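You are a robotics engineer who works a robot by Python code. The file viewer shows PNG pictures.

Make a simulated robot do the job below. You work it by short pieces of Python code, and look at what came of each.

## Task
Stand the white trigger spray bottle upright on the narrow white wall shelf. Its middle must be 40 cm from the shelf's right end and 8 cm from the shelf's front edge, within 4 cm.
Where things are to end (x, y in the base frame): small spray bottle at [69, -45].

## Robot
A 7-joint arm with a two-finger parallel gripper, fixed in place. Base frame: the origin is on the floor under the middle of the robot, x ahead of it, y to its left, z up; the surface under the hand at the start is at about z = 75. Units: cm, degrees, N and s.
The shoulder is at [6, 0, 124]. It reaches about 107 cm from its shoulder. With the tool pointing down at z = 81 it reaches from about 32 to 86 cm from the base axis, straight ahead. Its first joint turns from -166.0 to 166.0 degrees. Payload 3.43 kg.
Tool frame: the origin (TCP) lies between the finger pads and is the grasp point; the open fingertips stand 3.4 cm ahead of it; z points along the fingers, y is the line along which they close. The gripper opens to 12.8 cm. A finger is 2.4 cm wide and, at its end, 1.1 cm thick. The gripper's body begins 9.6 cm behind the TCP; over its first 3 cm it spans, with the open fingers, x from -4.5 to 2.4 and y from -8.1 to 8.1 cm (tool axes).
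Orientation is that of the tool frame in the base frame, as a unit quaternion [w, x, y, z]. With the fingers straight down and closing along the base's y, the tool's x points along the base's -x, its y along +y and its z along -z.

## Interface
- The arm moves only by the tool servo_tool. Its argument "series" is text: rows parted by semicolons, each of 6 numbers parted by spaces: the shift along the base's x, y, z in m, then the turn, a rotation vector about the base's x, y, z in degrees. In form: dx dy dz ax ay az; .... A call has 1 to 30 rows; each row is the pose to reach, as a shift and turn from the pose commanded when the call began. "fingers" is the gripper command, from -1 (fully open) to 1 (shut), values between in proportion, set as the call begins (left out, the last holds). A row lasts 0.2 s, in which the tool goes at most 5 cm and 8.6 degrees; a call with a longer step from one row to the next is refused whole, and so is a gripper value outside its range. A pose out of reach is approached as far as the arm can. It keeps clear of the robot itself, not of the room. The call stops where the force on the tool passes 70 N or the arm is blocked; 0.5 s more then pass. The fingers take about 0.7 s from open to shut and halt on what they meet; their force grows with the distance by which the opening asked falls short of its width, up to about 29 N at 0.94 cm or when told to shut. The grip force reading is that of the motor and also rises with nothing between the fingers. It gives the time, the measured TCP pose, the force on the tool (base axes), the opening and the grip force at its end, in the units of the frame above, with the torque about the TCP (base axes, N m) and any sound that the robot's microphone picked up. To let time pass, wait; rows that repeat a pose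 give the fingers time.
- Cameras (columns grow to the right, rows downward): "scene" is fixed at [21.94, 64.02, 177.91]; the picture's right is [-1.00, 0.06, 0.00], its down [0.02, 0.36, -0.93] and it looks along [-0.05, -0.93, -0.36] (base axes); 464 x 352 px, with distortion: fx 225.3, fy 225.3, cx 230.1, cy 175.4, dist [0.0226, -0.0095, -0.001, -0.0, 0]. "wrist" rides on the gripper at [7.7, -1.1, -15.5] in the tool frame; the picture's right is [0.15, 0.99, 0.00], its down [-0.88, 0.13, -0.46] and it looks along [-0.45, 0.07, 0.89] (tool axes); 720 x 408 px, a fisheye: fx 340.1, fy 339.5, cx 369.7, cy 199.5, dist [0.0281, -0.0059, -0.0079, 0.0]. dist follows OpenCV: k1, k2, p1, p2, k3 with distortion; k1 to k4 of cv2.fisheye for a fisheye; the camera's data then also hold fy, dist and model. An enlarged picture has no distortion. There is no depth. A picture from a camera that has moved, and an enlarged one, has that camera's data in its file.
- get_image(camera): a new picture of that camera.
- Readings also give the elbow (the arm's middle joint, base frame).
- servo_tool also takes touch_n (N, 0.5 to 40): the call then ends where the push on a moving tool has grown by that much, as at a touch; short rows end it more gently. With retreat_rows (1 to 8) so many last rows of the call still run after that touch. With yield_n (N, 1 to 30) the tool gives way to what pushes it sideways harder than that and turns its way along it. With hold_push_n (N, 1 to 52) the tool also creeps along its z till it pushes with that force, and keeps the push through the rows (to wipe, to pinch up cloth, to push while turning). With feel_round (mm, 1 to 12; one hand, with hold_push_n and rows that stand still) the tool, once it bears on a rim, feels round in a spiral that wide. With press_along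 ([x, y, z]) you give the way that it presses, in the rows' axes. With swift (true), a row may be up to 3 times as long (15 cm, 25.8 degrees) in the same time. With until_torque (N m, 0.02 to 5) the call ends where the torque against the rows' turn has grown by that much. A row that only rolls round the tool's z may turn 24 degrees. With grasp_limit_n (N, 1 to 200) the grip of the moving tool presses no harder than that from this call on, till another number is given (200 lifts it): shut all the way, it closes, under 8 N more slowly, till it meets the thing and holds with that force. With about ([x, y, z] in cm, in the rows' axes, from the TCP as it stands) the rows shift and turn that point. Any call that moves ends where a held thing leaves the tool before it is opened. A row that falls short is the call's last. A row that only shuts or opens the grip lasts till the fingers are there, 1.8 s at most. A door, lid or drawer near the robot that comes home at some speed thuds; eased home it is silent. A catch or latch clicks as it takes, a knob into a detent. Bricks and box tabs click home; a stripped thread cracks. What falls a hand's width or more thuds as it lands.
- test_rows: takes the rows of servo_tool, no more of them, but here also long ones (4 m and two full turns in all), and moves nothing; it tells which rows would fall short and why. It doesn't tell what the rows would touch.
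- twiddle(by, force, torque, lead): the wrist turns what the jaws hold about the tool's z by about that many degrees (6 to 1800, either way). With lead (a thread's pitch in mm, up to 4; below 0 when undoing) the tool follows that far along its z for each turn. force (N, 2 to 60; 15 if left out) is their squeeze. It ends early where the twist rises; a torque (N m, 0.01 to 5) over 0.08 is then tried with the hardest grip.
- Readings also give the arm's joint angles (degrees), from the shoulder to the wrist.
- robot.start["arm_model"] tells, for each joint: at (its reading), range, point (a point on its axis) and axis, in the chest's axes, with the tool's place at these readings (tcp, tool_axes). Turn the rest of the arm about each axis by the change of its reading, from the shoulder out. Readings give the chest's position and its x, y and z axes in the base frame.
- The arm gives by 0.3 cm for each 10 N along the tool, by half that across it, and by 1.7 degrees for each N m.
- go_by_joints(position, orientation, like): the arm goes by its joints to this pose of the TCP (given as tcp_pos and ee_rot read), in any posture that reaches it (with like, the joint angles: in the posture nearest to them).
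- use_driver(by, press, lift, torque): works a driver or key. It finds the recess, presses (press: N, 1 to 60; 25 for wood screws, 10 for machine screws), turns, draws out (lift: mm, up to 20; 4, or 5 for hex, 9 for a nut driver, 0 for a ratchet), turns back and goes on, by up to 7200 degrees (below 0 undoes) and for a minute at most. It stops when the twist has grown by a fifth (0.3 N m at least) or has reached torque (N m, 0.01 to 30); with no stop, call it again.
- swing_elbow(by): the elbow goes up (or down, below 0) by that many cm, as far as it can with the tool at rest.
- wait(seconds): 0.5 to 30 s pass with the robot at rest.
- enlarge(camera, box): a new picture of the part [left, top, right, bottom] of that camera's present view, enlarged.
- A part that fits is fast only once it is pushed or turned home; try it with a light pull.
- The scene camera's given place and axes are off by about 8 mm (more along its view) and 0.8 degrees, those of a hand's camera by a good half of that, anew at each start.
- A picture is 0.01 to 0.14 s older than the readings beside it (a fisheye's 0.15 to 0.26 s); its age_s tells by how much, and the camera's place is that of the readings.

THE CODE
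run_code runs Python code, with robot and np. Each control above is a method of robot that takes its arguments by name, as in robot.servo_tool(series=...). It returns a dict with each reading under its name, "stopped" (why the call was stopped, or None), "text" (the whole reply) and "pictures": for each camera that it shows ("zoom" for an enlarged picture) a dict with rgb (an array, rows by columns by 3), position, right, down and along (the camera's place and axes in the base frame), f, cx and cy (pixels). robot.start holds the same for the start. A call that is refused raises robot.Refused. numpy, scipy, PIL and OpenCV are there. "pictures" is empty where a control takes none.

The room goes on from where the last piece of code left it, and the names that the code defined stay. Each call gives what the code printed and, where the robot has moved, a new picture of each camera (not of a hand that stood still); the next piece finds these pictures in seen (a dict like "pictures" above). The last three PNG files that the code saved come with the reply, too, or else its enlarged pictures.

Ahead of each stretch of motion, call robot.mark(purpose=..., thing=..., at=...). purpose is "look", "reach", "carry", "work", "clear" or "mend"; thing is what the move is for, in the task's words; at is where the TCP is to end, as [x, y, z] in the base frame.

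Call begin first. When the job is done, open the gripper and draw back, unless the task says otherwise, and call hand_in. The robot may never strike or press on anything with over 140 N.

Request:
begin()

```text
The code runs in /workdir/runs/start0.
time_s: 0.0
tcp_pos: [64.82, 3.06, 134.67]
ee_rot: [0.001, 0.0, 1.0, 0.001]
wrist_force: [-0.1, 0.3, 0.5]
torque: [-0.04, -0.01, 0.03]
finger_gap: 12.78
grasp_force: 0.0
joint angles: [37.2, 113.4, -68.4, 77.8, 110.3, -114.4, 49.6]
elbow: [39.75, -20.47, 142.22]
chest position: [5.99, 0.03, 123.95]
chest axes: [[1.0, 0.0, 0.0], [0.0, 1.0, 0.0], [0.0, 0.0, 1.0]]
at 0 s; pictures: scene, wrist
```

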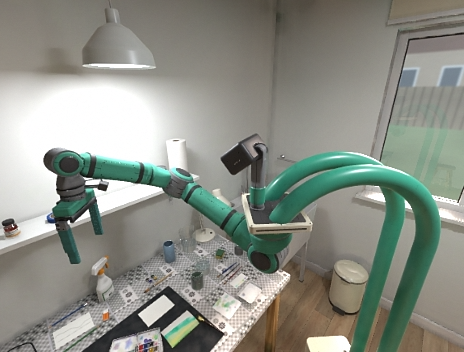

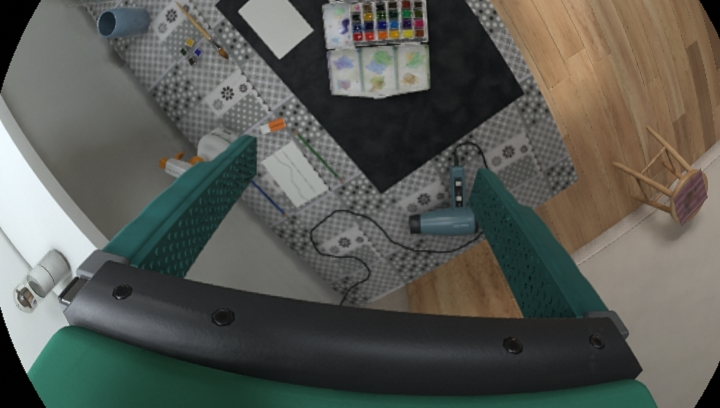

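```python
import cv2
from PIL import Image
print(robot.start.keys())
print(robot.start['arm_model'])
for k,v in robot.start['pictures'].items():
    print(k,{a:b for a,b in v.items() if a!='rgb'})
r1=robot.enlarge(camera='scene',box=[0,120,240,352])
r2=robot.enlarge(camera='scene',box=[60,240,150,320])
r3=robot.enlarge(camera='wrist',box=[0,0,360,340])
for r in (r1,r2,r3):
    print({a:b for a,b in r['pictures']['zoom'].items() if a!='rgb'}, r['pictures']['zoom']['rgb'].shape)
```

```text
dict_keys(['stopped', 'text', 'time_s', 'tcp_pos', 'ee_rot', 'wrist_force', 'torque', 'finger_gap', 'grasp_force', 'joint angles', 'elbow', 'chest position', 'chest axes', 'pictures', 'arm_model'])
{'at': [37.17, 113.35, -68.36, 77.79, 110.31, -114.41, 49.62], 'range': [[-164.0, 164.0], [-84.0, 124.0], [-147.0, 147.0], [2.0, 147.0], [-164.0, 164.0], [-115.0, 115.0], [-172.0, 172.0]], 'point': [[0.01, 0.0, 10.02], [0.01, 0.0, 0.02], [9.54, -7.23, 5.18], [33.61, -20.74, 18.62], [43.4, -15.1, 25.01], [58.86, 3.06, 35.88], [58.86, 3.07, 28.88]], 'axis': [[0.0, 0.0, -1.0], [-0.6041, -0.7969, 0.0001], [0.7316, -0.5546, 0.3964], [-0.5163, -0.0712, 0.8534], [0.5898, 0.6929, 0.4147], [0.7615, -0.6482, 0.0], [0.001, 0.0012, -1.0]], 'slides': [False, False, False, False, False, False, False], 'tcp': [58.88, 3.09, 10.78], 'tool_axes': [[-1.0, 0.0004, -0.001], [0.0004, 1.0, 0.0012], [0.001, 0.0012, -1.0]]}
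scene {'position': array([ 21.94,  64.02, 177.91]), 'right': array([-0.9985,  0.0556,  0.    ]), 'down': array([ 0.02  ,  0.3595, -0.9329]), 'along': array([-0.0519, -0.9315, -0.3601]), 'f': 225.3, 'cx': 230.1, 'cy': 175.4, 'fy': 225.3, 'dist': array([ 0.0226, -0.0095, -0.001 , -0.    ,  0.    ]), 'model': 'radial', 'age_s': 0.089}
wrist {'position': array([ 57.12,   1.97, 150.45]), 'right': array([-1.460e-01,  9.893e-01,  3.000e-04]), 'down': array([0.88  , 0.1298, 0.4569]), 'along': array([ 0.452 ,  0.0669, -0.8894]), 'f': 340.1, 'cx': 369.7, 'cy': 199.5, 'fy': 339.5, 'dist': array([ 0.0281, -0.0059, -0.0079,  0.    ]), 'model': 'fisheye', 'age_s': 0.232}
{'position': array([ 21.94,  64.02, 177.91]), 'right': array([-0.9985,  0.0556,  0.    ]), 'down': array([ 0.02  ,  0.3595, -0.9329]), 'along': array([-0.0519, -0.9315, -0.3601]), 'f': 346.6, 'cx': 357.2, 'cy': 84.9, 'age_s': 0.089} (354, 464, 3)
{'position': array([ 21.94,  64.02, 177.91]), 'right': array([-0.9985,  0.0556,  0.    ]), 'down': array([ 0.02  ,  0.3595, -0.9329]), 'along': array([-0.0519, -0.9315, -0.3601]), 'f': 1005.1, 'cx': 784.8, 'cy': -286.2, 'age_s': 0.089} (354, 464, 3)
{'position': array([ 57.12,   1.97, 150.45]), 'right': array([-1.460e-01,  9.893e-01,  3.000e-04]), 'down': array([0.88  , 0.1298, 0.4569]), 'along': array([ 0.452 ,  0.0669, -0.8894]), 'f': 167.9, 'cx': 359.9, 'cy': 359.9, 'age_s': 0.232} (720, 720, 3)
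at 0 s; pictures: 002_zoom.png, 003_zoom.png, 004_zoom.png
```

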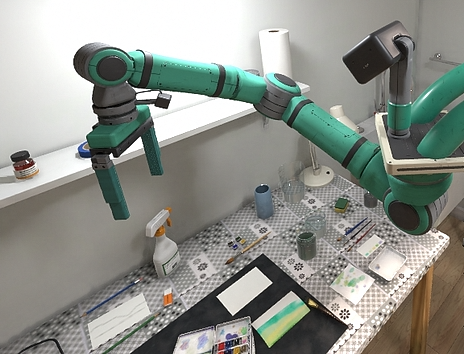

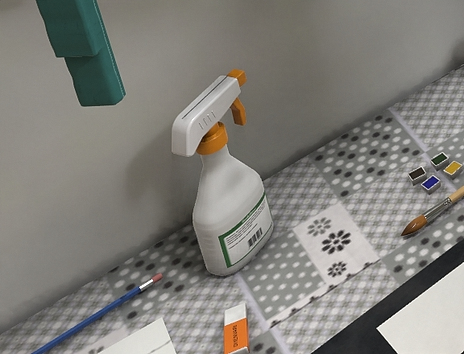

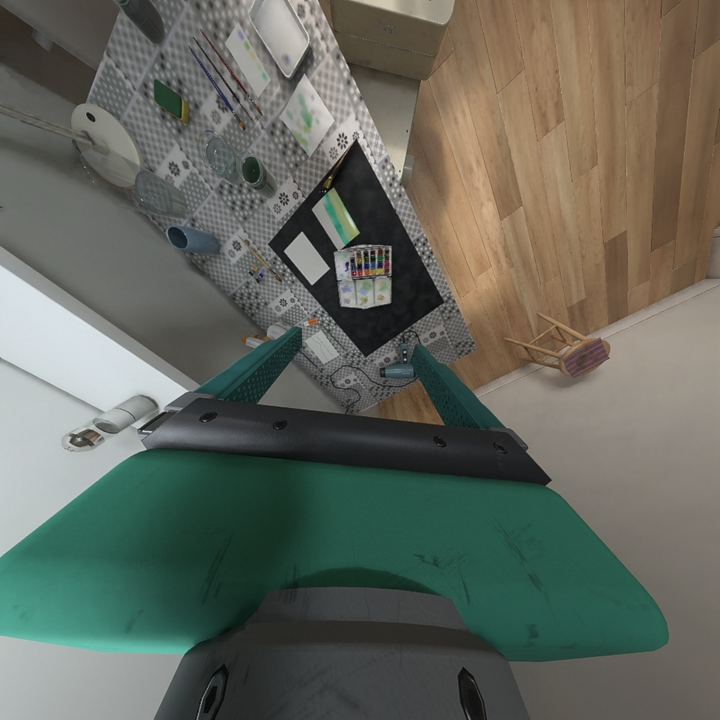

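```python
import os
def ray(p,u,v):
    fx=p['f'];fy=p.get('fy',fx)
    K=np.array([[fx,0,p['cx']],[0,fy,p['cy']],[0,0,1.]])
    pt=np.array([[[u,v]]],float)
    if p.get('model')=='fisheye':
        x,y=cv2.fisheye.undistortPoints(pt,K,np.array(p['dist'],float))[0,0]
    elif 'dist' in p:
        x,y=cv2.undistortPoints(pt,K,np.array(p['dist'],float))[0,0]
    else:
        x=(u-p['cx'])/fx;y=(v-p['cy'])/fy
    d=x*np.array(p['right'])+y*np.array(p['down'])+np.array(p['along'])
    return np.array(p['position'],float),d/np.linalg.norm(d)
def atz(p,u,v,z):
    o,d=ray(p,u,v);return o+d*(z-o[2])/d[2]
def proj(p,P):
    P=np.atleast_2d(np.array(P,float))-p['position']
    R=np.array([p['right'],p['down'],p['along']])
    c=P@R.T
    fx=p['f'];fy=p.get('fy',fx)
    K=np.array([[fx,0,p['cx']],[0,fy,p['cy']],[0,0,1.]])
    if p.get('model')=='fisheye':
        return cv2.fisheye.projectPoints(c[None],np.zeros(3),np.zeros(3),K,np.array(p['dist'],float))[0].reshape(-1,2)
    return cv2.projectPoints(c,np.zeros(3),np.zeros(3),K,np.array(p.get('dist',np.zeros(5)),float))[0].reshape(-1,2)
def tri(rs):
    A=np.zeros((3,3));b=np.zeros(3)
    for o,d in rs:
        M=np.eye(3)-np.outer(d,d);A+=M;b+=M@o
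    P=np.linalg.solve(A,b)
    return P,[float(np.linalg.norm(np.cross(P-o,d))) for o,d in rs]
def zoom(cam,box,name,s=2):
    p=robot.enlarge(camera=cam,box=box)['pictures']['zoom']
    im=Image.fromarray(p['rgb']); im=im.resize((im.width*s,im.height*s),Image.LANCZOS); im.save(name+'.png')
    q=dict(p); q['f']=p['f']*s; q['cx']=(p['cx']+.5)*s-.5; q['cy']=(p['cy']+.5)*s-.5; q['rgb']=np.array(im)
    print(name,q['f'],q['cx'],q['cy'],q['rgb'].shape)
    return q
np.set_printoptions(precision=2,suppress=True)
S0=robot.start['pictures']['scene'];W0=robot.start['pictures']['wrist']
Wwide=r3['pictures']['zoom']
sA=zoom('scene',[110,120,220,215],'sA')
sB=zoom('scene',[0,170,120,270],'sB')
sC=zoom('scene',[70,250,140,310],'sC')
```

```text
sA 1683.8 948.1 413.3 (708, 928, 3)
sB 1607.2 1657.5 38.3 (708, 928, 3)
sC 2679.4 1938.7 -880.3 (708, 928, 3)
at 0 s; pictures: sA.png, sB.png, sC.png
```

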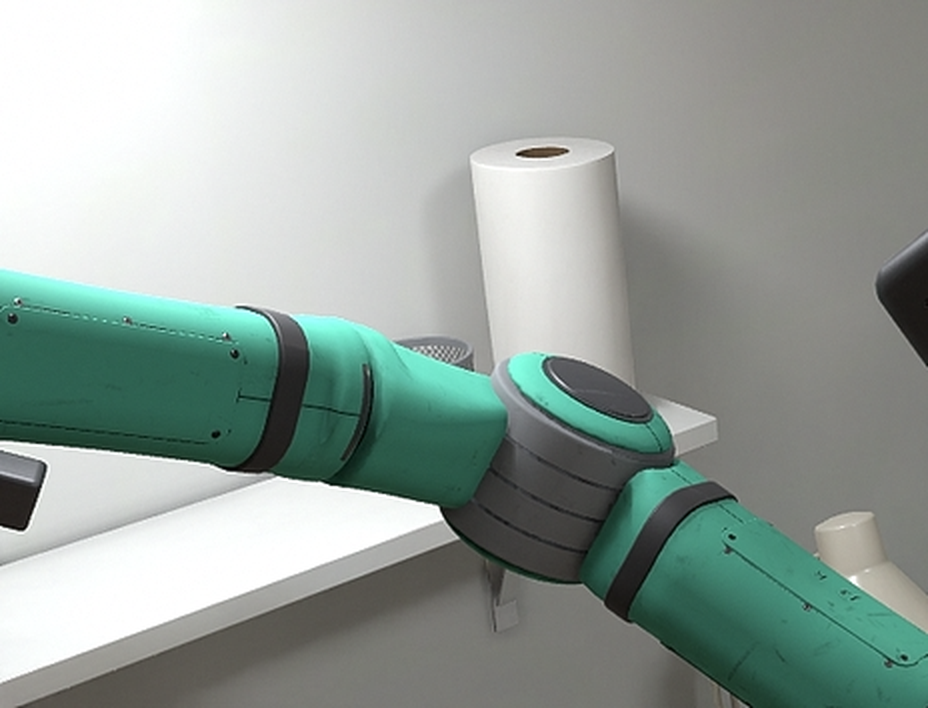

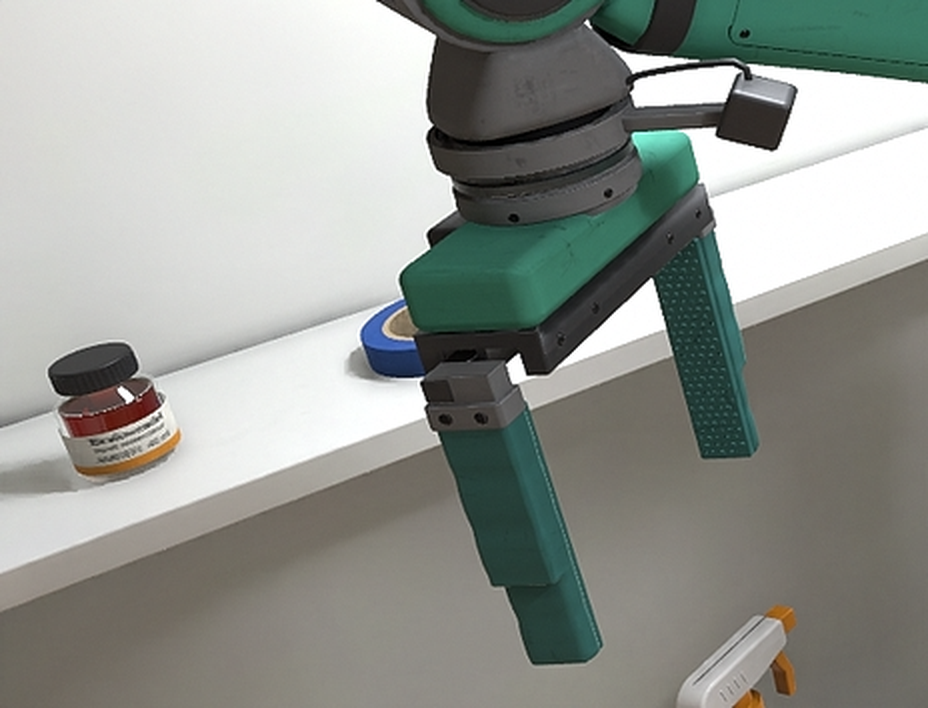

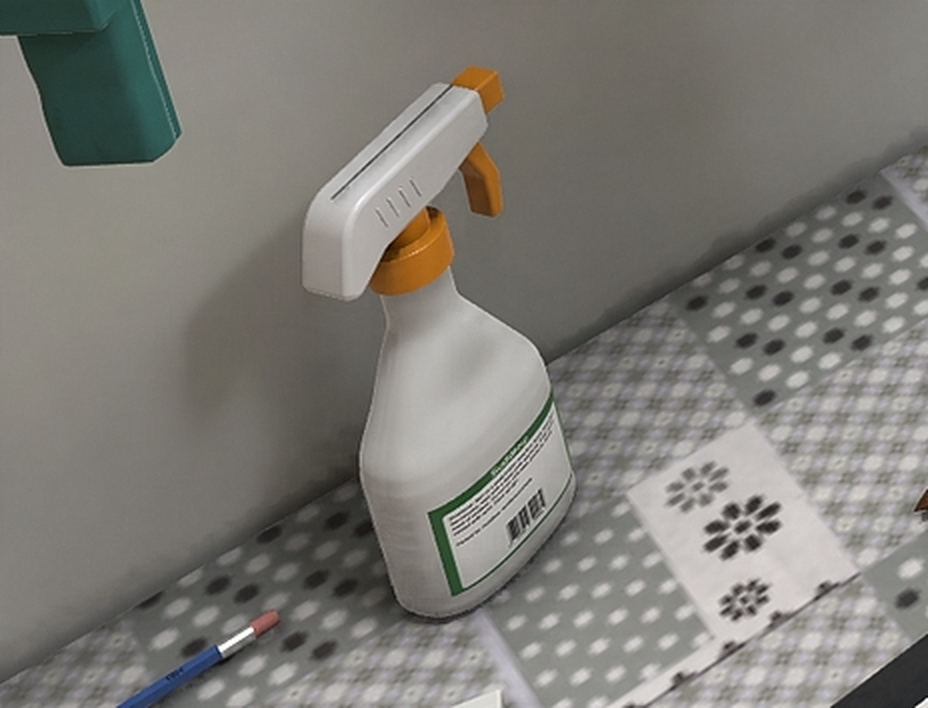

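```python
wA=zoom('wrist',[140,90,300,210],'wA',1)
wB=zoom('wrist',[0,130,140,340],'wB',1)
wC=zoom('wrist',[60,0,330,170],'wC',1)
for w in (wA,wB,wC): print({a:b for a,b in w.items() if a!='rgb'})
print(atz(sC,490,560,75), atz(sC,0,683,75),atz(sC,925,145,75))
```

```text
wA 1170.4 963.0 568.5 (720, 720, 3)
wB 287.7 616.9 102.9 (720, 720, 3)
wC 507.6 779.5 633.7 (720, 720, 3)
{'position': array([ 57.12,   1.97, 150.45]), 'right': array([-0.15,  0.99,  0.  ]), 'down': array([0.88, 0.13, 0.46]), 'along': array([ 0.45,  0.07, -0.89]), 'f': 1170.4, 'cx': 963.0, 'cy': 568.5, 'age_s': 0.232}
{'position': array([ 57.12,   1.97, 150.45]), 'right': array([-0.15,  0.99,  0.  ]), 'down': array([0.88, 0.13, 0.46]), 'along': array([ 0.45,  0.07, -0.89]), 'f': 287.7, 'cx': 616.9, 'cy': 102.9, 'age_s': 0.232}
{'position': array([ 57.12,   1.97, 150.45]), 'right': array([-0.15,  0.99,  0.  ]), 'down': array([0.88, 0.13, 0.46]), 'along': array([ 0.45,  0.07, -0.89]), 'f': 507.6, 'cx': 779.5, 'cy': 633.7, 'age_s': 0.232}
[ 81.51 -27.75  75.  ] [ 99.57 -22.68  75.  ] [ 69.8  -52.94  75.  ]
at 0 s; pictures: wA.png, wB.png, wC.png
```

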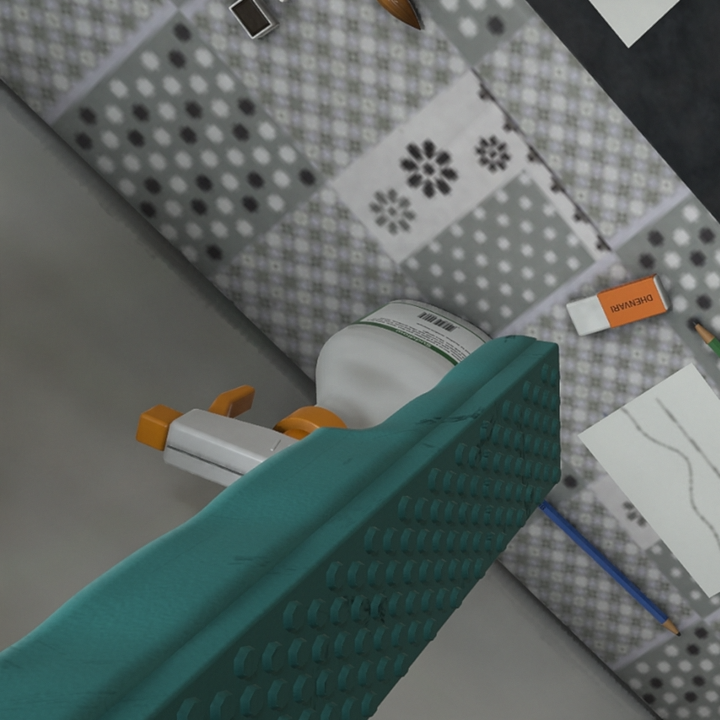

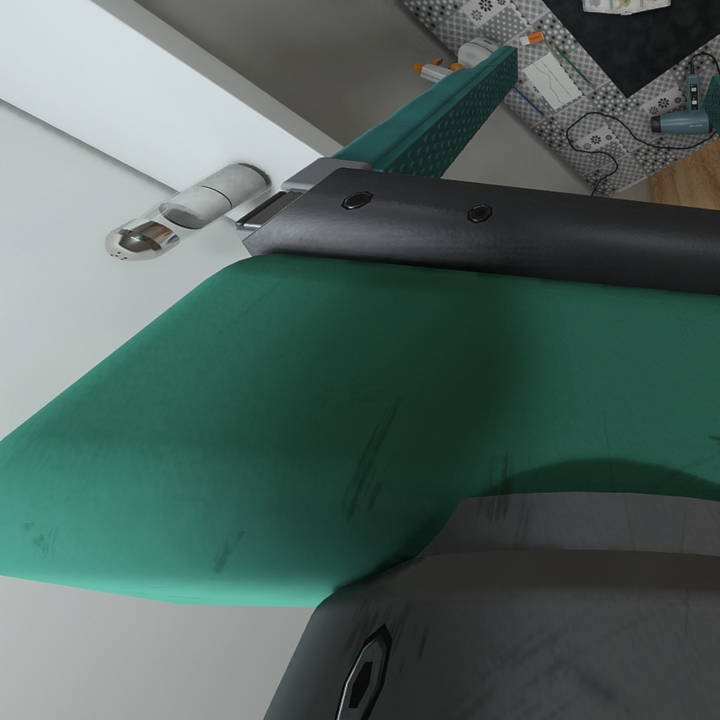

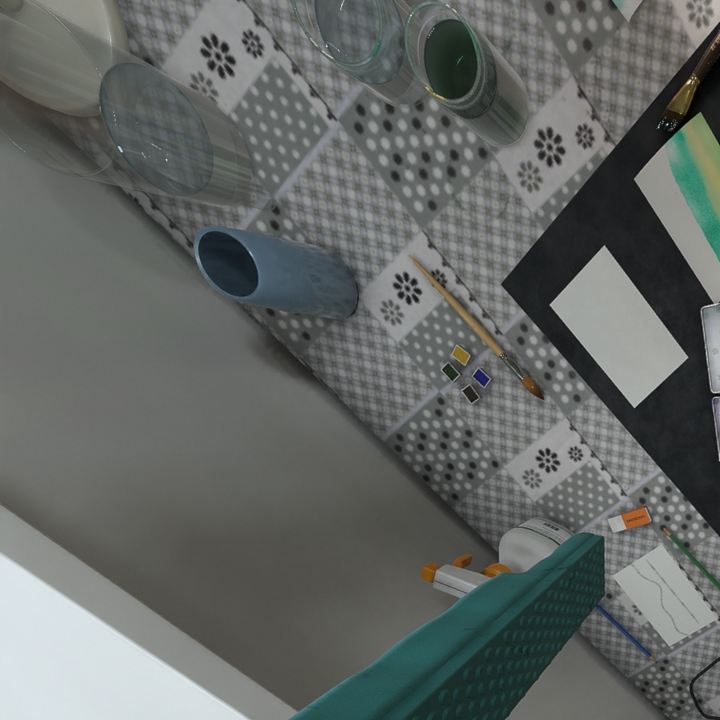

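```python
M={'flower':((742,527),(428,168)),'fl2':((698,485),(392,211)),'fl3':((745,598),(492,153)),'dot':((765,398),(306,177)),
'nozzle':((480,88),(157,427)),'trigtip':((487,213),(248,391)),'barcode':((526,515),(437,322)),'seamfront':((450,85),(167,444))}
for k,(a,b) in M.items():
    print(k,*tri([ray(sC,*a),ray(wA,*b)]), atz(sC,*a,75), atz(wA,*b,75))
print('wall/table', atz(wA,0,80,75),atz(wA,310,392,75),atz(wA,660,718,75))
def plane(p,a,b):
    o,d1=ray(p,*a);_,d2=ray(p,*b);n=np.cross(d1,d2);n/=np.linalg.norm(n);return n,n@o
def line2(pl1,pl2,x=70):
    d=np.cross(pl1[0],pl2[0]);d/=np.linalg.norm(d)
    P=np.linalg.solve(np.array([pl1[0],pl2[0],[1,0,0]]),[pl1[1],pl2[1],x]);return P,d
print('front top',line2(plane(sB,(0,574),(927,232)),plane(wC,(0,553),(236,719))))
print('front bot',line2(plane(sB,(0,611),(927,257)),plane(wC,(0,504),(295,712))))
print('back',line2(plane(sB,(0,428),(927,128)),plane(wB,(0,99),(180,190))))
for z in (118,120,122,124,126,128,130):
    print(z,atz(sA,717,418,z),atz(sB,0,574,z),atz(sB,927,232,z),atz(wC,0,553,z),atz(wC,236,719,z))
```

```text
flower [ 72.5  -30.19  73.13] [0.8025745968644676, 0.8025745968645024] [ 70.92 -28.89  75.  ] [ 72.82 -29.03  75.  ]
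fl2 [ 75.46 -32.64  73.16] [0.8710986161391819, 0.8710986161391604] [ 73.75 -31.33  75.  ] [ 75.77 -31.42  75.  ]
fl3 [ 70.89 -26.03  73.51] [0.8408333825780855, 0.8408333825780331] [ 69.46 -25.14  75.  ] [ 71.35 -25.1   75.  ]
dot [ 74.34 -38.21  72.51] [0.8118989645414459, 0.8118989645414644] [ 72.43 -36.23  75.  ] [ 74.46 -36.53  75.  ]
nozzle [ 82.99 -36.06  93.85] [0.8906843366570948, 0.8906843366571084] [ 95.58 -58.76  75.  ] [ 92.75 -48.34  75.  ]
trigtip [ 82.88 -34.44  88.22] [0.7408042111849353, 0.7408042111849451] [ 91.02 -49.19  75.  ] [ 89.2  -41.87  75.  ]
barcode [ 81.38 -29.03  75.85] [0.9474669680867841, 0.9474669680868125] [ 80.94 -30.09  75.  ] [ 82.55 -29.03  75.  ]
seamfront [ 83.31 -34.74  95.22] [0.7700479521673866, 0.770047952167377] [ 97.34 -59.09  75.  ] [ 93.93 -47.87  75.  ]
wall/table [ 71.43 -53.99  75.  ] [ 88.67 -37.75  75.  ] [111.79 -13.7   75.  ]
front top (array([ 70.  , -45.32, 121.47]), array([-0.87, -0.47,  0.16]))
front bot (array([ 70.  , -43.12, 120.31]), array([-0.78, -0.63,  0.07]))
back (array([  70.  , -215.04,   78.07]), array([-0.59, -0.8 , -0.06]))
118 [ 36.01 -90.94 118.  ] [109.84 -13.56 118.  ] [ 73.2  -51.79 118.  ] [ 75.2  -47.69 118.  ] [ 87.31 -36.77 118.  ]
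120 [ 35.54 -85.76 120.  ] [106.9  -10.97 120.  ] [ 71.49 -47.92 120.  ] [ 74.09 -44.63 120.  ] [ 85.44 -34.38 120.  ]
122 [ 35.07 -80.59 122.  ] [103.97  -8.38 122.  ] [ 69.78 -44.06 122.  ] [ 72.97 -41.57 122.  ] [ 83.58 -32.   122.  ]
124 [ 34.6  -75.42 124.  ] [101.03  -5.79 124.  ] [ 68.07 -40.19 124.  ] [ 71.86 -38.51 124.  ] [ 81.72 -29.61 124.  ]
126 [ 34.13 -70.24 126.  ] [ 98.1  -3.2 126. ] [ 66.36 -36.33 126.  ] [ 70.74 -35.45 126.  ] [ 79.86 -27.22 126.  ]
128 [ 33.66 -65.07 128.  ] [ 95.16  -0.61 128.  ] [ 64.65 -32.46 128.  ] [ 69.63 -32.39 128.  ] [ 78.   -24.83 128.  ]
130 [ 33.19 -59.9  130.  ] [ 92.23   1.98 130.  ] [ 62.94 -28.59 130.  ] [ 68.51 -29.33 130.  ] [ 76.14 -22.44 130.  ]
at 0 s; pictures: none, as the robot has not moved
```

```python
n=np.array([-1,1,0])/2**.5;t=np.array([1,1,0])/2**.5
def nt(P):return np.array([P@n,P@t,P[2]])
for k,P in dict(ink=atz(sB,128,462,127),tape=atz(sB,410,355,127),salt=atz(wB,250,182,127),target=np.array([69,-45,127.]),
  back1=atz(sB,0,428,127),back2=atz(sB,927,128,127),back3=atz(wB,0,99,127),back4=atz(wB,180,190,127)).items(): print(k,P,nt(P))
print(proj(S0,[69,-45,127]),proj(S0,atz(wB,250,182,127)))
print('label bottom',atz(sC,452,597,76.5),atz(sC,573,480,76.5))
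print('label top',atz(sC,428,513,81.5),atz(sC,552,392,81.5))
print('seam',atz(sC,331,199,96.5),atz(sC,450,85,96.5))
wD=zoom('wrist',[150,115,250,190],'wD',1)
sD=zoom('scene',[40,185,120,270],'sD')
sE=zoom('scene',[80,160,190,230],'sE')
```

```text
ink [ 97.85 -10.71 127.  ] [-76.76  61.61 127.  ]
tape [ 89.99 -20.57 127.  ] [-78.18  49.09 127.  ]
salt [ 84.13 -33.6  127.  ] [-83.25  35.73 127.  ]
target [ 69. -45. 127.] [-80.61  16.97 127.  ]
back1 [107.27 -14.27 127.  ] [-85.94  65.76 127.  ]
back2 [ 71.72 -51.68 127.  ] [-87.26  14.17 127.  ]
back3 [ 76.83 -51.83 127.  ] [-90.97  17.67 127.  ]
back4 [ 86.45 -41.59 127.  ] [-90.54  31.72 127.  ]
[[127.9  193.16]] [[ 85.54 204.51]]
label bottom [ 81.45 -24.6   76.5 ] [ 78.77 -30.53  76.5 ]
label top [ 81.42 -24.48  81.5 ] [ 78.89 -30.77  81.5 ]
seam [ 83.37 -26.7   96.5 ] [ 81.59 -33.37  96.5 ]
wD 1818.9 1385.4 653.3 (720, 720, 3)
sD 1891.2 1712.5 -80.3 (708, 928, 3)
sE 1920.2 1269.3 188.1 (708, 928, 3)
at 0 s; pictures: wD.png, sD.png, sE.png
```

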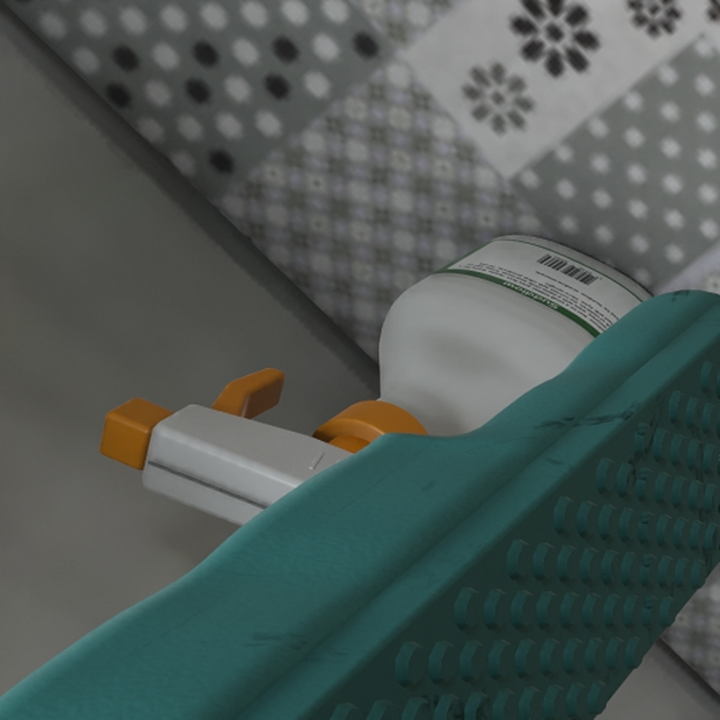

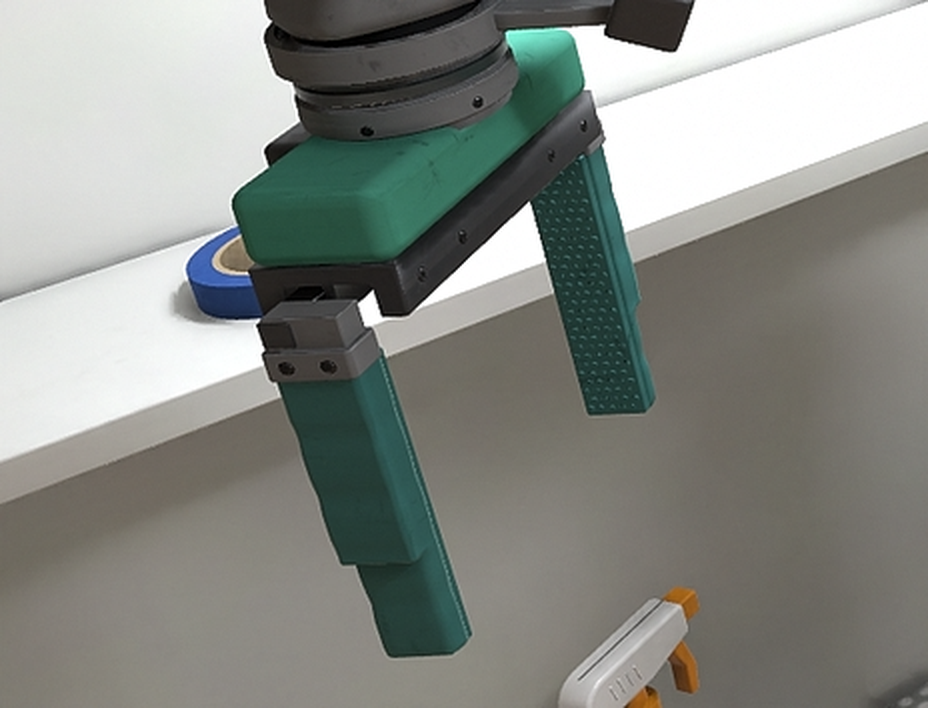

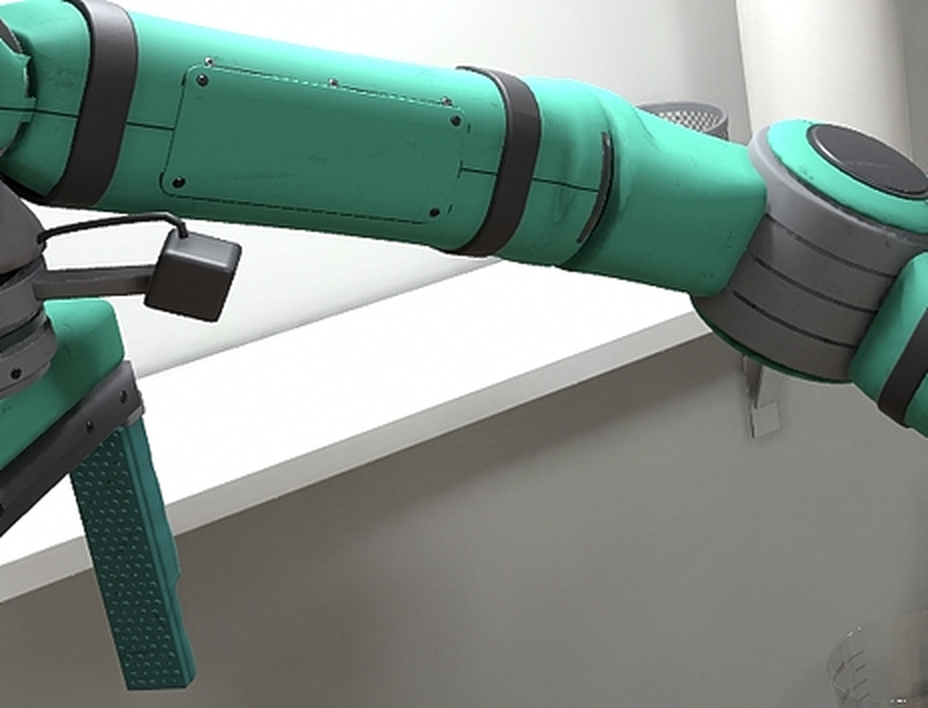

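```python
from scipy.spatial.transform import Rotation as Rot, Slerp
from scipy.optimize import least_squares
def q2R(q):return Rot.from_quat([q[1],q[2],q[3],q[0]])
def toolR(head,pitch):
    h=np.radians(head);p=np.radians(pitch)
    z=np.array([np.cos(h)*np.cos(p),np.sin(h)*np.cos(p),-np.sin(p)]);y=np.array([-np.sin(h),np.cos(h),0]);x=np.cross(y,z)
    return Rot.from_matrix(np.c_[x,y,z])
P0=np.array(robot.start['tcp_pos']);R0=q2R(robot.start['ee_rot'])
for nm,pt in dict(a=[-1.2,-6.39,3.4],b=[1.2,-6.39,3.4],c=[-1.2,7.49,3.4],d=[1.2,7.49,3.4],e=[1.2,6.39,3.4]).items():
    P=P0+R0.apply(pt);print(nm,proj(sD,P),proj(wA,P))
a,b=atz(wD,150,461,96),atz(wD,265,507,96);print(a,b,np.degrees(np.arctan2(*(b-a)[[1,0]])))
a,b=atz(wD,544,254,77),atz(wD,601,277,77);print(a,b,np.degrees(np.arctan2(*(b-a)[[1,0]])))
print('lamp base',atz(S0,204,235,76),'head',[atz(S0,219,195,z) for z in (100,110,120)])
print('green jar',atz(wC,490,115,75),'blue cup',atz(wC,330,285,75),'eraser',atz(wA,618,305,76))
def rows(Pc,Rc,Ps,Rs):
    return '; '.join(' '.join('%.5f'%v for v in np.r_[(np.array(P)-Pc)/100,np.degrees((R*Rc.inv()).as_rotvec())]) for P,R in zip(Ps,Rs))
def bez(C,s):
    C=[np.array(c,float) for c in C]
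    while len(C)>1:C=[(1-s)*a+s*b for a,b in zip(C[:-1],C[1:])]
    return C[0]
def ease(N):
    s=np.arange(1,N+1)/N;return s*s*(3-2*s)
Rg=toolR(-20,30);G=np.array([83.5,-29.5,82]);Ppre=G-15*Rg.apply([0,0,1])
sl=Slerp([0,1],Rot.concatenate([R0,Rg]))
ss=ease(20)
Ps=[bez([P0,[64,-14,104],Ppre],s) for s in ss];Rs=[sl(s) for s in ss]
print(Ppre,nt(Ppre))
print(robot.test_rows(series=rows(P0,R0,Ps+[G,G+[-8,6,5],[60,-27,110],[56,-32,138],[69,-45,138],[69,-45,134]],Rs+[Rg,Rg,toolR(-35,30)]+[toolR(-45,30)]*3))['text'])
```

```text
a [[543.   414.09]] [[593.78 477.24]]
b [[603.49 412.22]] [[594.34 346.36]]
c [[330.37 659.57]] [[1351.74  579.16]]
d [[403.42 656.84]] [[1392.11  459.39]]
e [[422.16 633.93]] [[1331.46  450.79]]
[ 83.72 -33.95  96.  ] [ 84.81 -30.53  96.  ] 72.20609288333935
[ 81.34 -29.14  77.  ] [ 81.97 -26.89  77.  ] 74.34663618547592
lamp base [ 33.52 -77.58  76.  ] head [array([ 21.77, -95.41, 100.  ]), array([ 21.79, -74.95, 110.  ]), array([ 21.81, -54.48, 120.  ])]
green jar [ 36.87 -33.07  75.  ] blue cup [ 55.66 -54.35  75.  ] eraser [ 79.4  -17.08  76.  ]
[ 71.29 -25.06  89.5 ] [-68.13  32.69  89.5 ]
every row is in reach
at 0 s; pictures: scene, wrist
```

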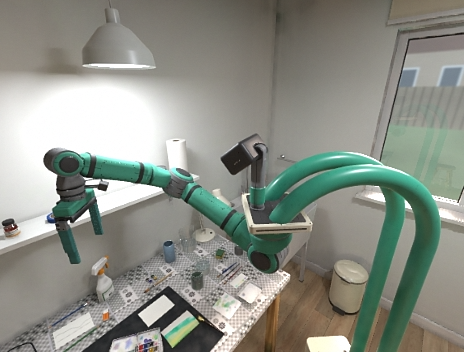

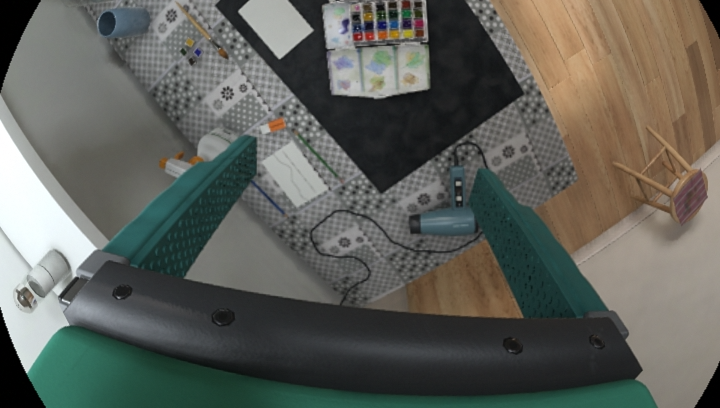

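```python
wF=zoom('wrist',[440,140,560,230],'wF',1)
Rg=toolR(-17,25);G=np.array([84,-29,82.]);Ppre=G-15*Rg.apply([0,0,1])
sl=Slerp([0,1],Rot.concatenate([R0,Rg]))
ss=ease(20)
Ps=[bez([P0,[63,-18,100],Ppre],s) for s in ss];Rs=[sl(s) for s in ss]
print(np.linalg.norm(np.diff(np.array([P0]+Ps),axis=0),axis=1).max())
ser=rows(P0,R0,Ps,Rs)
tr=robot.test_rows(series=ser)['text'];print(tr)
if 'every row' in tr and np.linalg.norm(np.diff(np.array([P0]+Ps),axis=0),axis=1).max()<5:
    robot.mark(purpose='reach',thing='white trigger spray bottle',at=[float(v) for v in Ppre])
    r=robot.servo_tool(series=ser,fingers=-1);print(r['text'])
    Pc,Rc=Ppre.copy(),Rg
```

```text
wF 1725.4 -361.7 443.1 (720, 720, 3)
4.503146634953019
every row is in reach
time_s: 4.5
tcp_pos: [71.04, -25.02, 88.53]
ee_rot: [0.532, 0.124, 0.834, -0.078]
wrist_force: [-0.2, 0.1, -0.7]
torque: [0.0, -0.01, -0.04]
finger_gap: 12.78
grasp_force: 0.1
joint angles: [82.3, 59.7, -103.0, 111.0, -1.1, -53.5, 70.1]
elbow: [14.81, -36.03, 101.24]
joints allow a turn about the tool's z of: [170.0, -310.0]
chest position: [5.99, 0.02, 123.95]
chest axes: [[1.0, 0.0, 0.0001], [0.0, 1.0, 0.0001], [-0.0001, -0.0001, 1.0]]
at 4 s; pictures: scene, wrist, wF.png
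```

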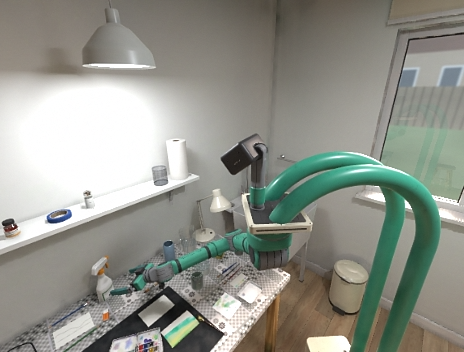

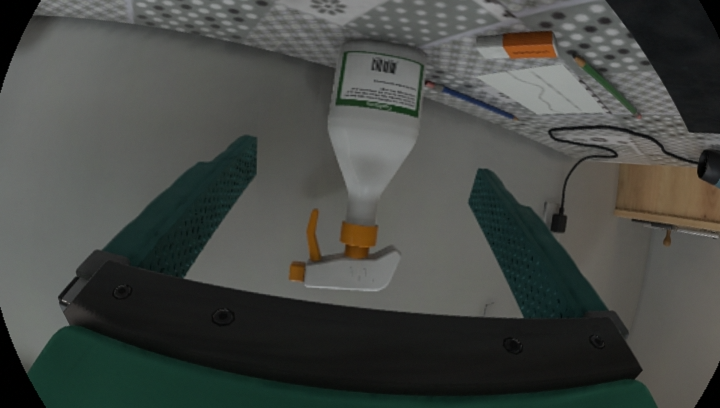

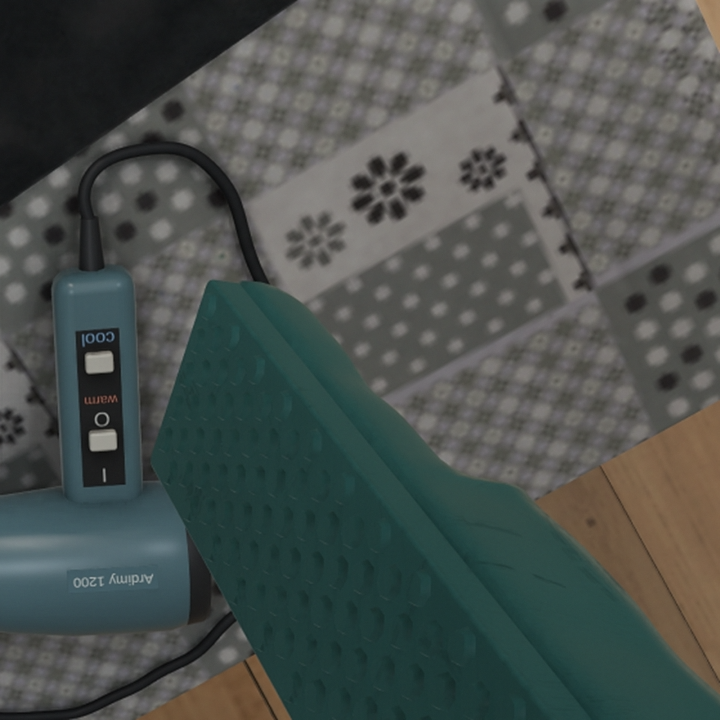

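```python
P1=np.array(r['tcp_pos']);R1=q2R(r['ee_rot']);W1=seen['wrist']
w1A=zoom('wrist',[250,0,470,300],'w1A',1)
s1A=zoom('scene',[85,250,175,315],'s1A')
s1B=zoom('scene',[125,135,215,210],'s1B')
```

```text
w1A 715.0 385.6 493.4 (720, 720, 3)
s1A 2343.6 1497.1 -751.9 (708, 928, 3)
s1B 2131.6 1030.5 381.9 (708, 928, 3)
at 4 s; pictures: w1A.png, s1A.png, s1B.png
```

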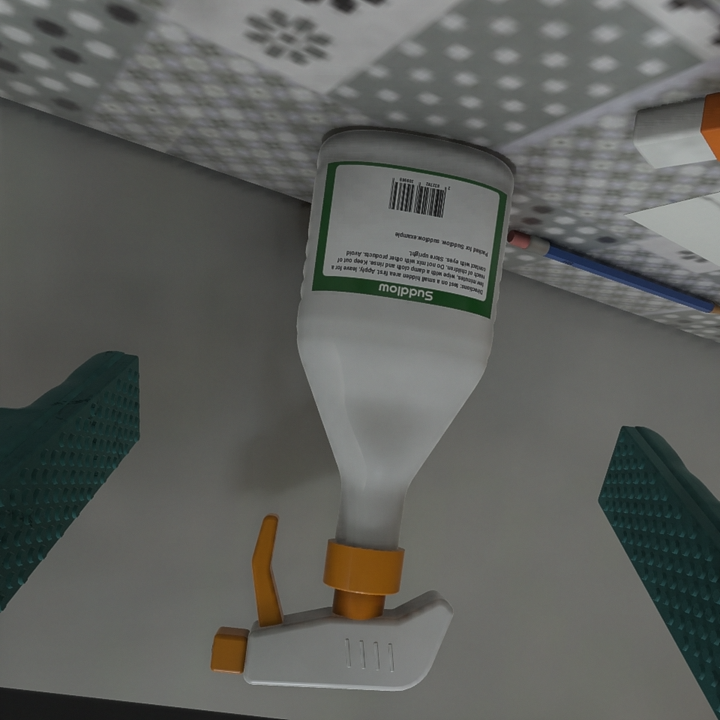

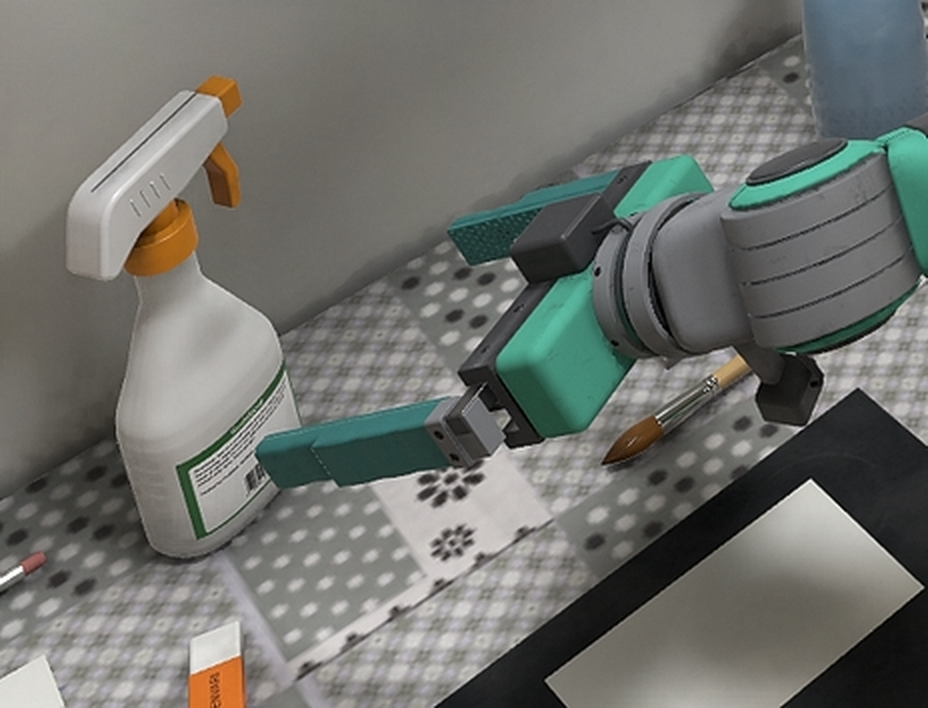

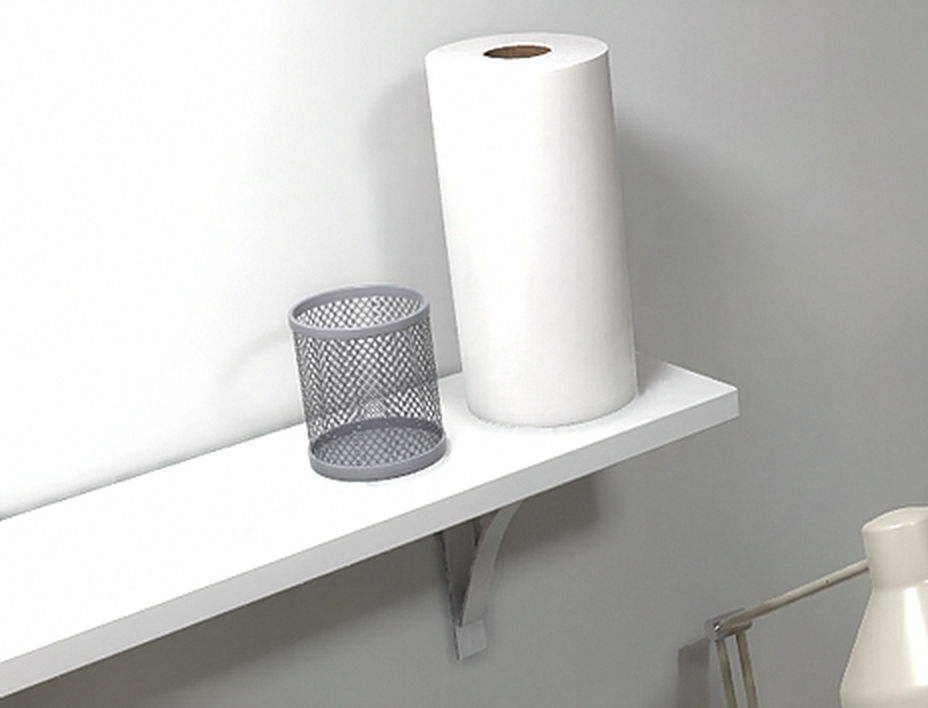

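```python
s1C=zoom('scene',[65,175,125,225],'s1C')
def corr(p,x,Rt=None):
    q=dict(p)
    if Rt is None: dR=Rot.from_rotvec(np.radians(x[3:6]));dp=x[:3]
    else: dR=Rot.from_rotvec(Rt.apply(np.radians(x[9:12])));dp=Rt.apply(x[6:9])
    q['position']=p['position']+dp
    for k in('right','down','along'):q[k]=dR.apply(p[k])
    return q
V=dict(sA=(sA,None),sB=(sB,None),sC=(sC,None),sD=(sD,None),s1A=(s1A,None),s1B=(s1B,None),s1C=(s1C,None),wA=(wA,R0),wB=(wB,R0),wC=(wC,R0),wD=(wD,R0),wF=(wF,R0),w1A=(w1A,R1))
obs={'flower':[('sC',742,527),('wA',428,168)],'fl2':[('sC',698,485),('wA',392,211),('w1A',288,39)],'fl3':[('sC',745,598),('wA',492,153)],
'dot':[('sC',765,398),('wA',306,177)],
'paper':[('s1A',45,656),('wA',579,436),('w1A',626,214)],'pa2':[('s1A',810,479),('wC',605,246)],'pa3':[('s1A',545,681),('wC',635,407)],'pa4':[('s1A',923,587)],
'nozzle':[('sC',480,88),('wA',157,427),('w1A',229,650)],'trigtip':[('sC',487,213),('wA',248,391),('w1A',270,516)],
'barcode':[('sC',526,515),('wA',437,322),('w1A',418,198)],
'penend':[('sC',277,617),('w1A',509,238)],
'labTL':[('sC',428,513),('w1A',490,319)],'labTR':[('sC',552,392),('w1A',312,290),('wD',436,271)],'labBL':[('sC',452,597),('w1A',507,195)],
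'eras':[('s1A',190,636),('wA',578,335),('w1A',655,169)]}
obs.pop('pa4');obs['pa2']=[('s1A',810,479),('wC',550,305)];obs['pa4']=[('s1A',923,587),('wC',605,246)]
tab=['flower','fl2','fl3','dot','paper']
known=[('sD',587,414,P0+R0.apply([-1.2,-6.39,3.4])),('sD',644,414,P0+R0.apply([1.2,-6.39,3.4])),('sD',383,657,P0+R0.apply([-1.2,7.49,3.4])),('sD',455,655,P0+R0.apply([1.2,7.49,3.4])),
('wA',560,478,P0+R0.apply([-1.2,-6.39,3.4])),('wA',560,344,P0+R0.apply([1.2,-6.39,3.4])),('wF',152,462,P0+R0.apply([-1.2,6.39,3.4])),('wF',209,281,P0+R0.apply([1.2,6.39,3.4])),
('s1A',447,231,P1+R1.apply([-1.2,-6.39,3.4])),('s1A',470,264,P1+R1.apply([1.2,-6.39,3.4])),('s1A',264,436,P1+R1.apply([-1.2,6.39,3.4])),('s1A',279,488,P1+R1.apply([1.2,7.49,3.4]))]
for v,a,b,P in known: print(v,a,b,proj(V[v][0],P))
lines={'ftop':[('sB',0,574),('sB',927,232),('s1B',736,390),('s1B',0,663),('wC',0,553),('wC',236,719)],
       'fbot':[('sB',0,611),('sB',927,257),('s1B',737,417),('s1B',0,697),('wC',0,504),('wC',295,712)]}
def solve():
    names=list(obs);ln=list(lines)
    X0=np.r_[np.zeros(12),75,45,np.ravel([[-72.6,127]]*len(ln)),np.ravel([tri([ray(V[v][0],a,b) for v,a,b in obs[k]])[0] for k in names])]
    def f(x):
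        C={k:corr(p,x,Rt) for k,(p,Rt) in V.items()}
        res=list(x[:12]/np.array([.8]*6+[.45]*6));res.append((x[12]-75)/.5)
        Ps=x[14+2*len(ln):].reshape(-1,3)
        def e(v,a,b,P,s):
            o,d=ray(C[v],a,b);return np.cross(P-o,d)/s
        for k,P in zip(names,Ps):
            for v,a,b in obs[k]:res+=list(e(v,a,b,P,.12))
            if k in tab:res.append((P[2]-x[12])/.05)
        for v,a,b,P in known:res+=list(e(v,a,b,P,.2))
        nn=np.array([-np.sin(np.radians(x[13])),np.cos(np.radians(x[13])),0]);tt=np.array([nn[1],-nn[0],0])
        for i,k in enumerate(ln):
            Q=nn*x[14+2*i]+[0,0,x[15+2*i]]
            for v,a,b in lines[k]:
                o,d=ray(C[v],a,b);m=np.cross(d,tt);res.append((Q-o)@m/np.linalg.norm(m)/.12)
        return np.array(res)
    s=least_squares(f,X0,loss='soft_l1');x=s.x
    print('cam',x[:12],'table',x[12],'ang',x[13],dict(zip(ln,x[14:14+2*len(ln)].reshape(-1,2))),'rms',np.sqrt(np.mean(s.fun**2)),np.abs(s.fun).max())
    return x,dict(zip(names,x[14+2*len(ln):].reshape(-1,3)))
x,PT=solve()
for k,v in PT.items():print(k,v)
```

```text
s1C 3209.2 2374.5 4.9 (708, 928, 3)
sD 587 414 [[543.   414.09]]
sD 644 414 [[603.49 412.22]]
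sD 383 657 [[330.37 659.57]]
sD 455 655 [[403.42 656.84]]
wA 560 478 [[593.78 477.24]]
wA 560 344 [[594.34 346.36]]
wF 152 462 [[126.24 447.37]]
wF 209 281 [[181.48 269.58]]
s1A 447 231 [[397.78 233.32]]
s1A 470 264 [[422.11 270.15]]
s1A 264 436 [[213.75 436.21]]
s1A 279 488 [[224.28 495.73]]
cam [ 0.31  0.8  -0.02  0.05 -1.03 -0.05 -0.21  0.33  1.08  0.32 -0.33 -0.02] table 75.11058265936951 ang 44.635248308464355 {'ftop': array([-74.06, 126.02]), 'fbot': array([-72.81, 124.78])} rms 0.40378022108853384 2.408809895089798
flower [ 73.31 -28.71  75.11]
fl2 [ 76.21 -31.12  75.11]
fl3 [ 71.84 -24.85  75.11]
dot [ 74.89 -36.13  75.11]
paper [ 89.42 -19.76  75.11]
pa2 [ 54.52 -27.22  75.23]
pa3 [ 64.6  -16.59  75.37]
nozzle [ 82.74 -33.48  96.44]
trigtip [ 82.92 -32.38  90.57]
barcode [ 82.04 -27.72  77.61]
penend [ 92.04 -25.14  75.53]
labTL [ 84.04 -24.6   81.49]
labTR [ 81.5  -31.12  81.43]
labBL [ 84.09 -24.62  76.54]
eras [ 82.05 -19.36  76.27]
pa4 [ 47.58 -20.43  75.26]
at 4 s; pictures: s1C.png
```

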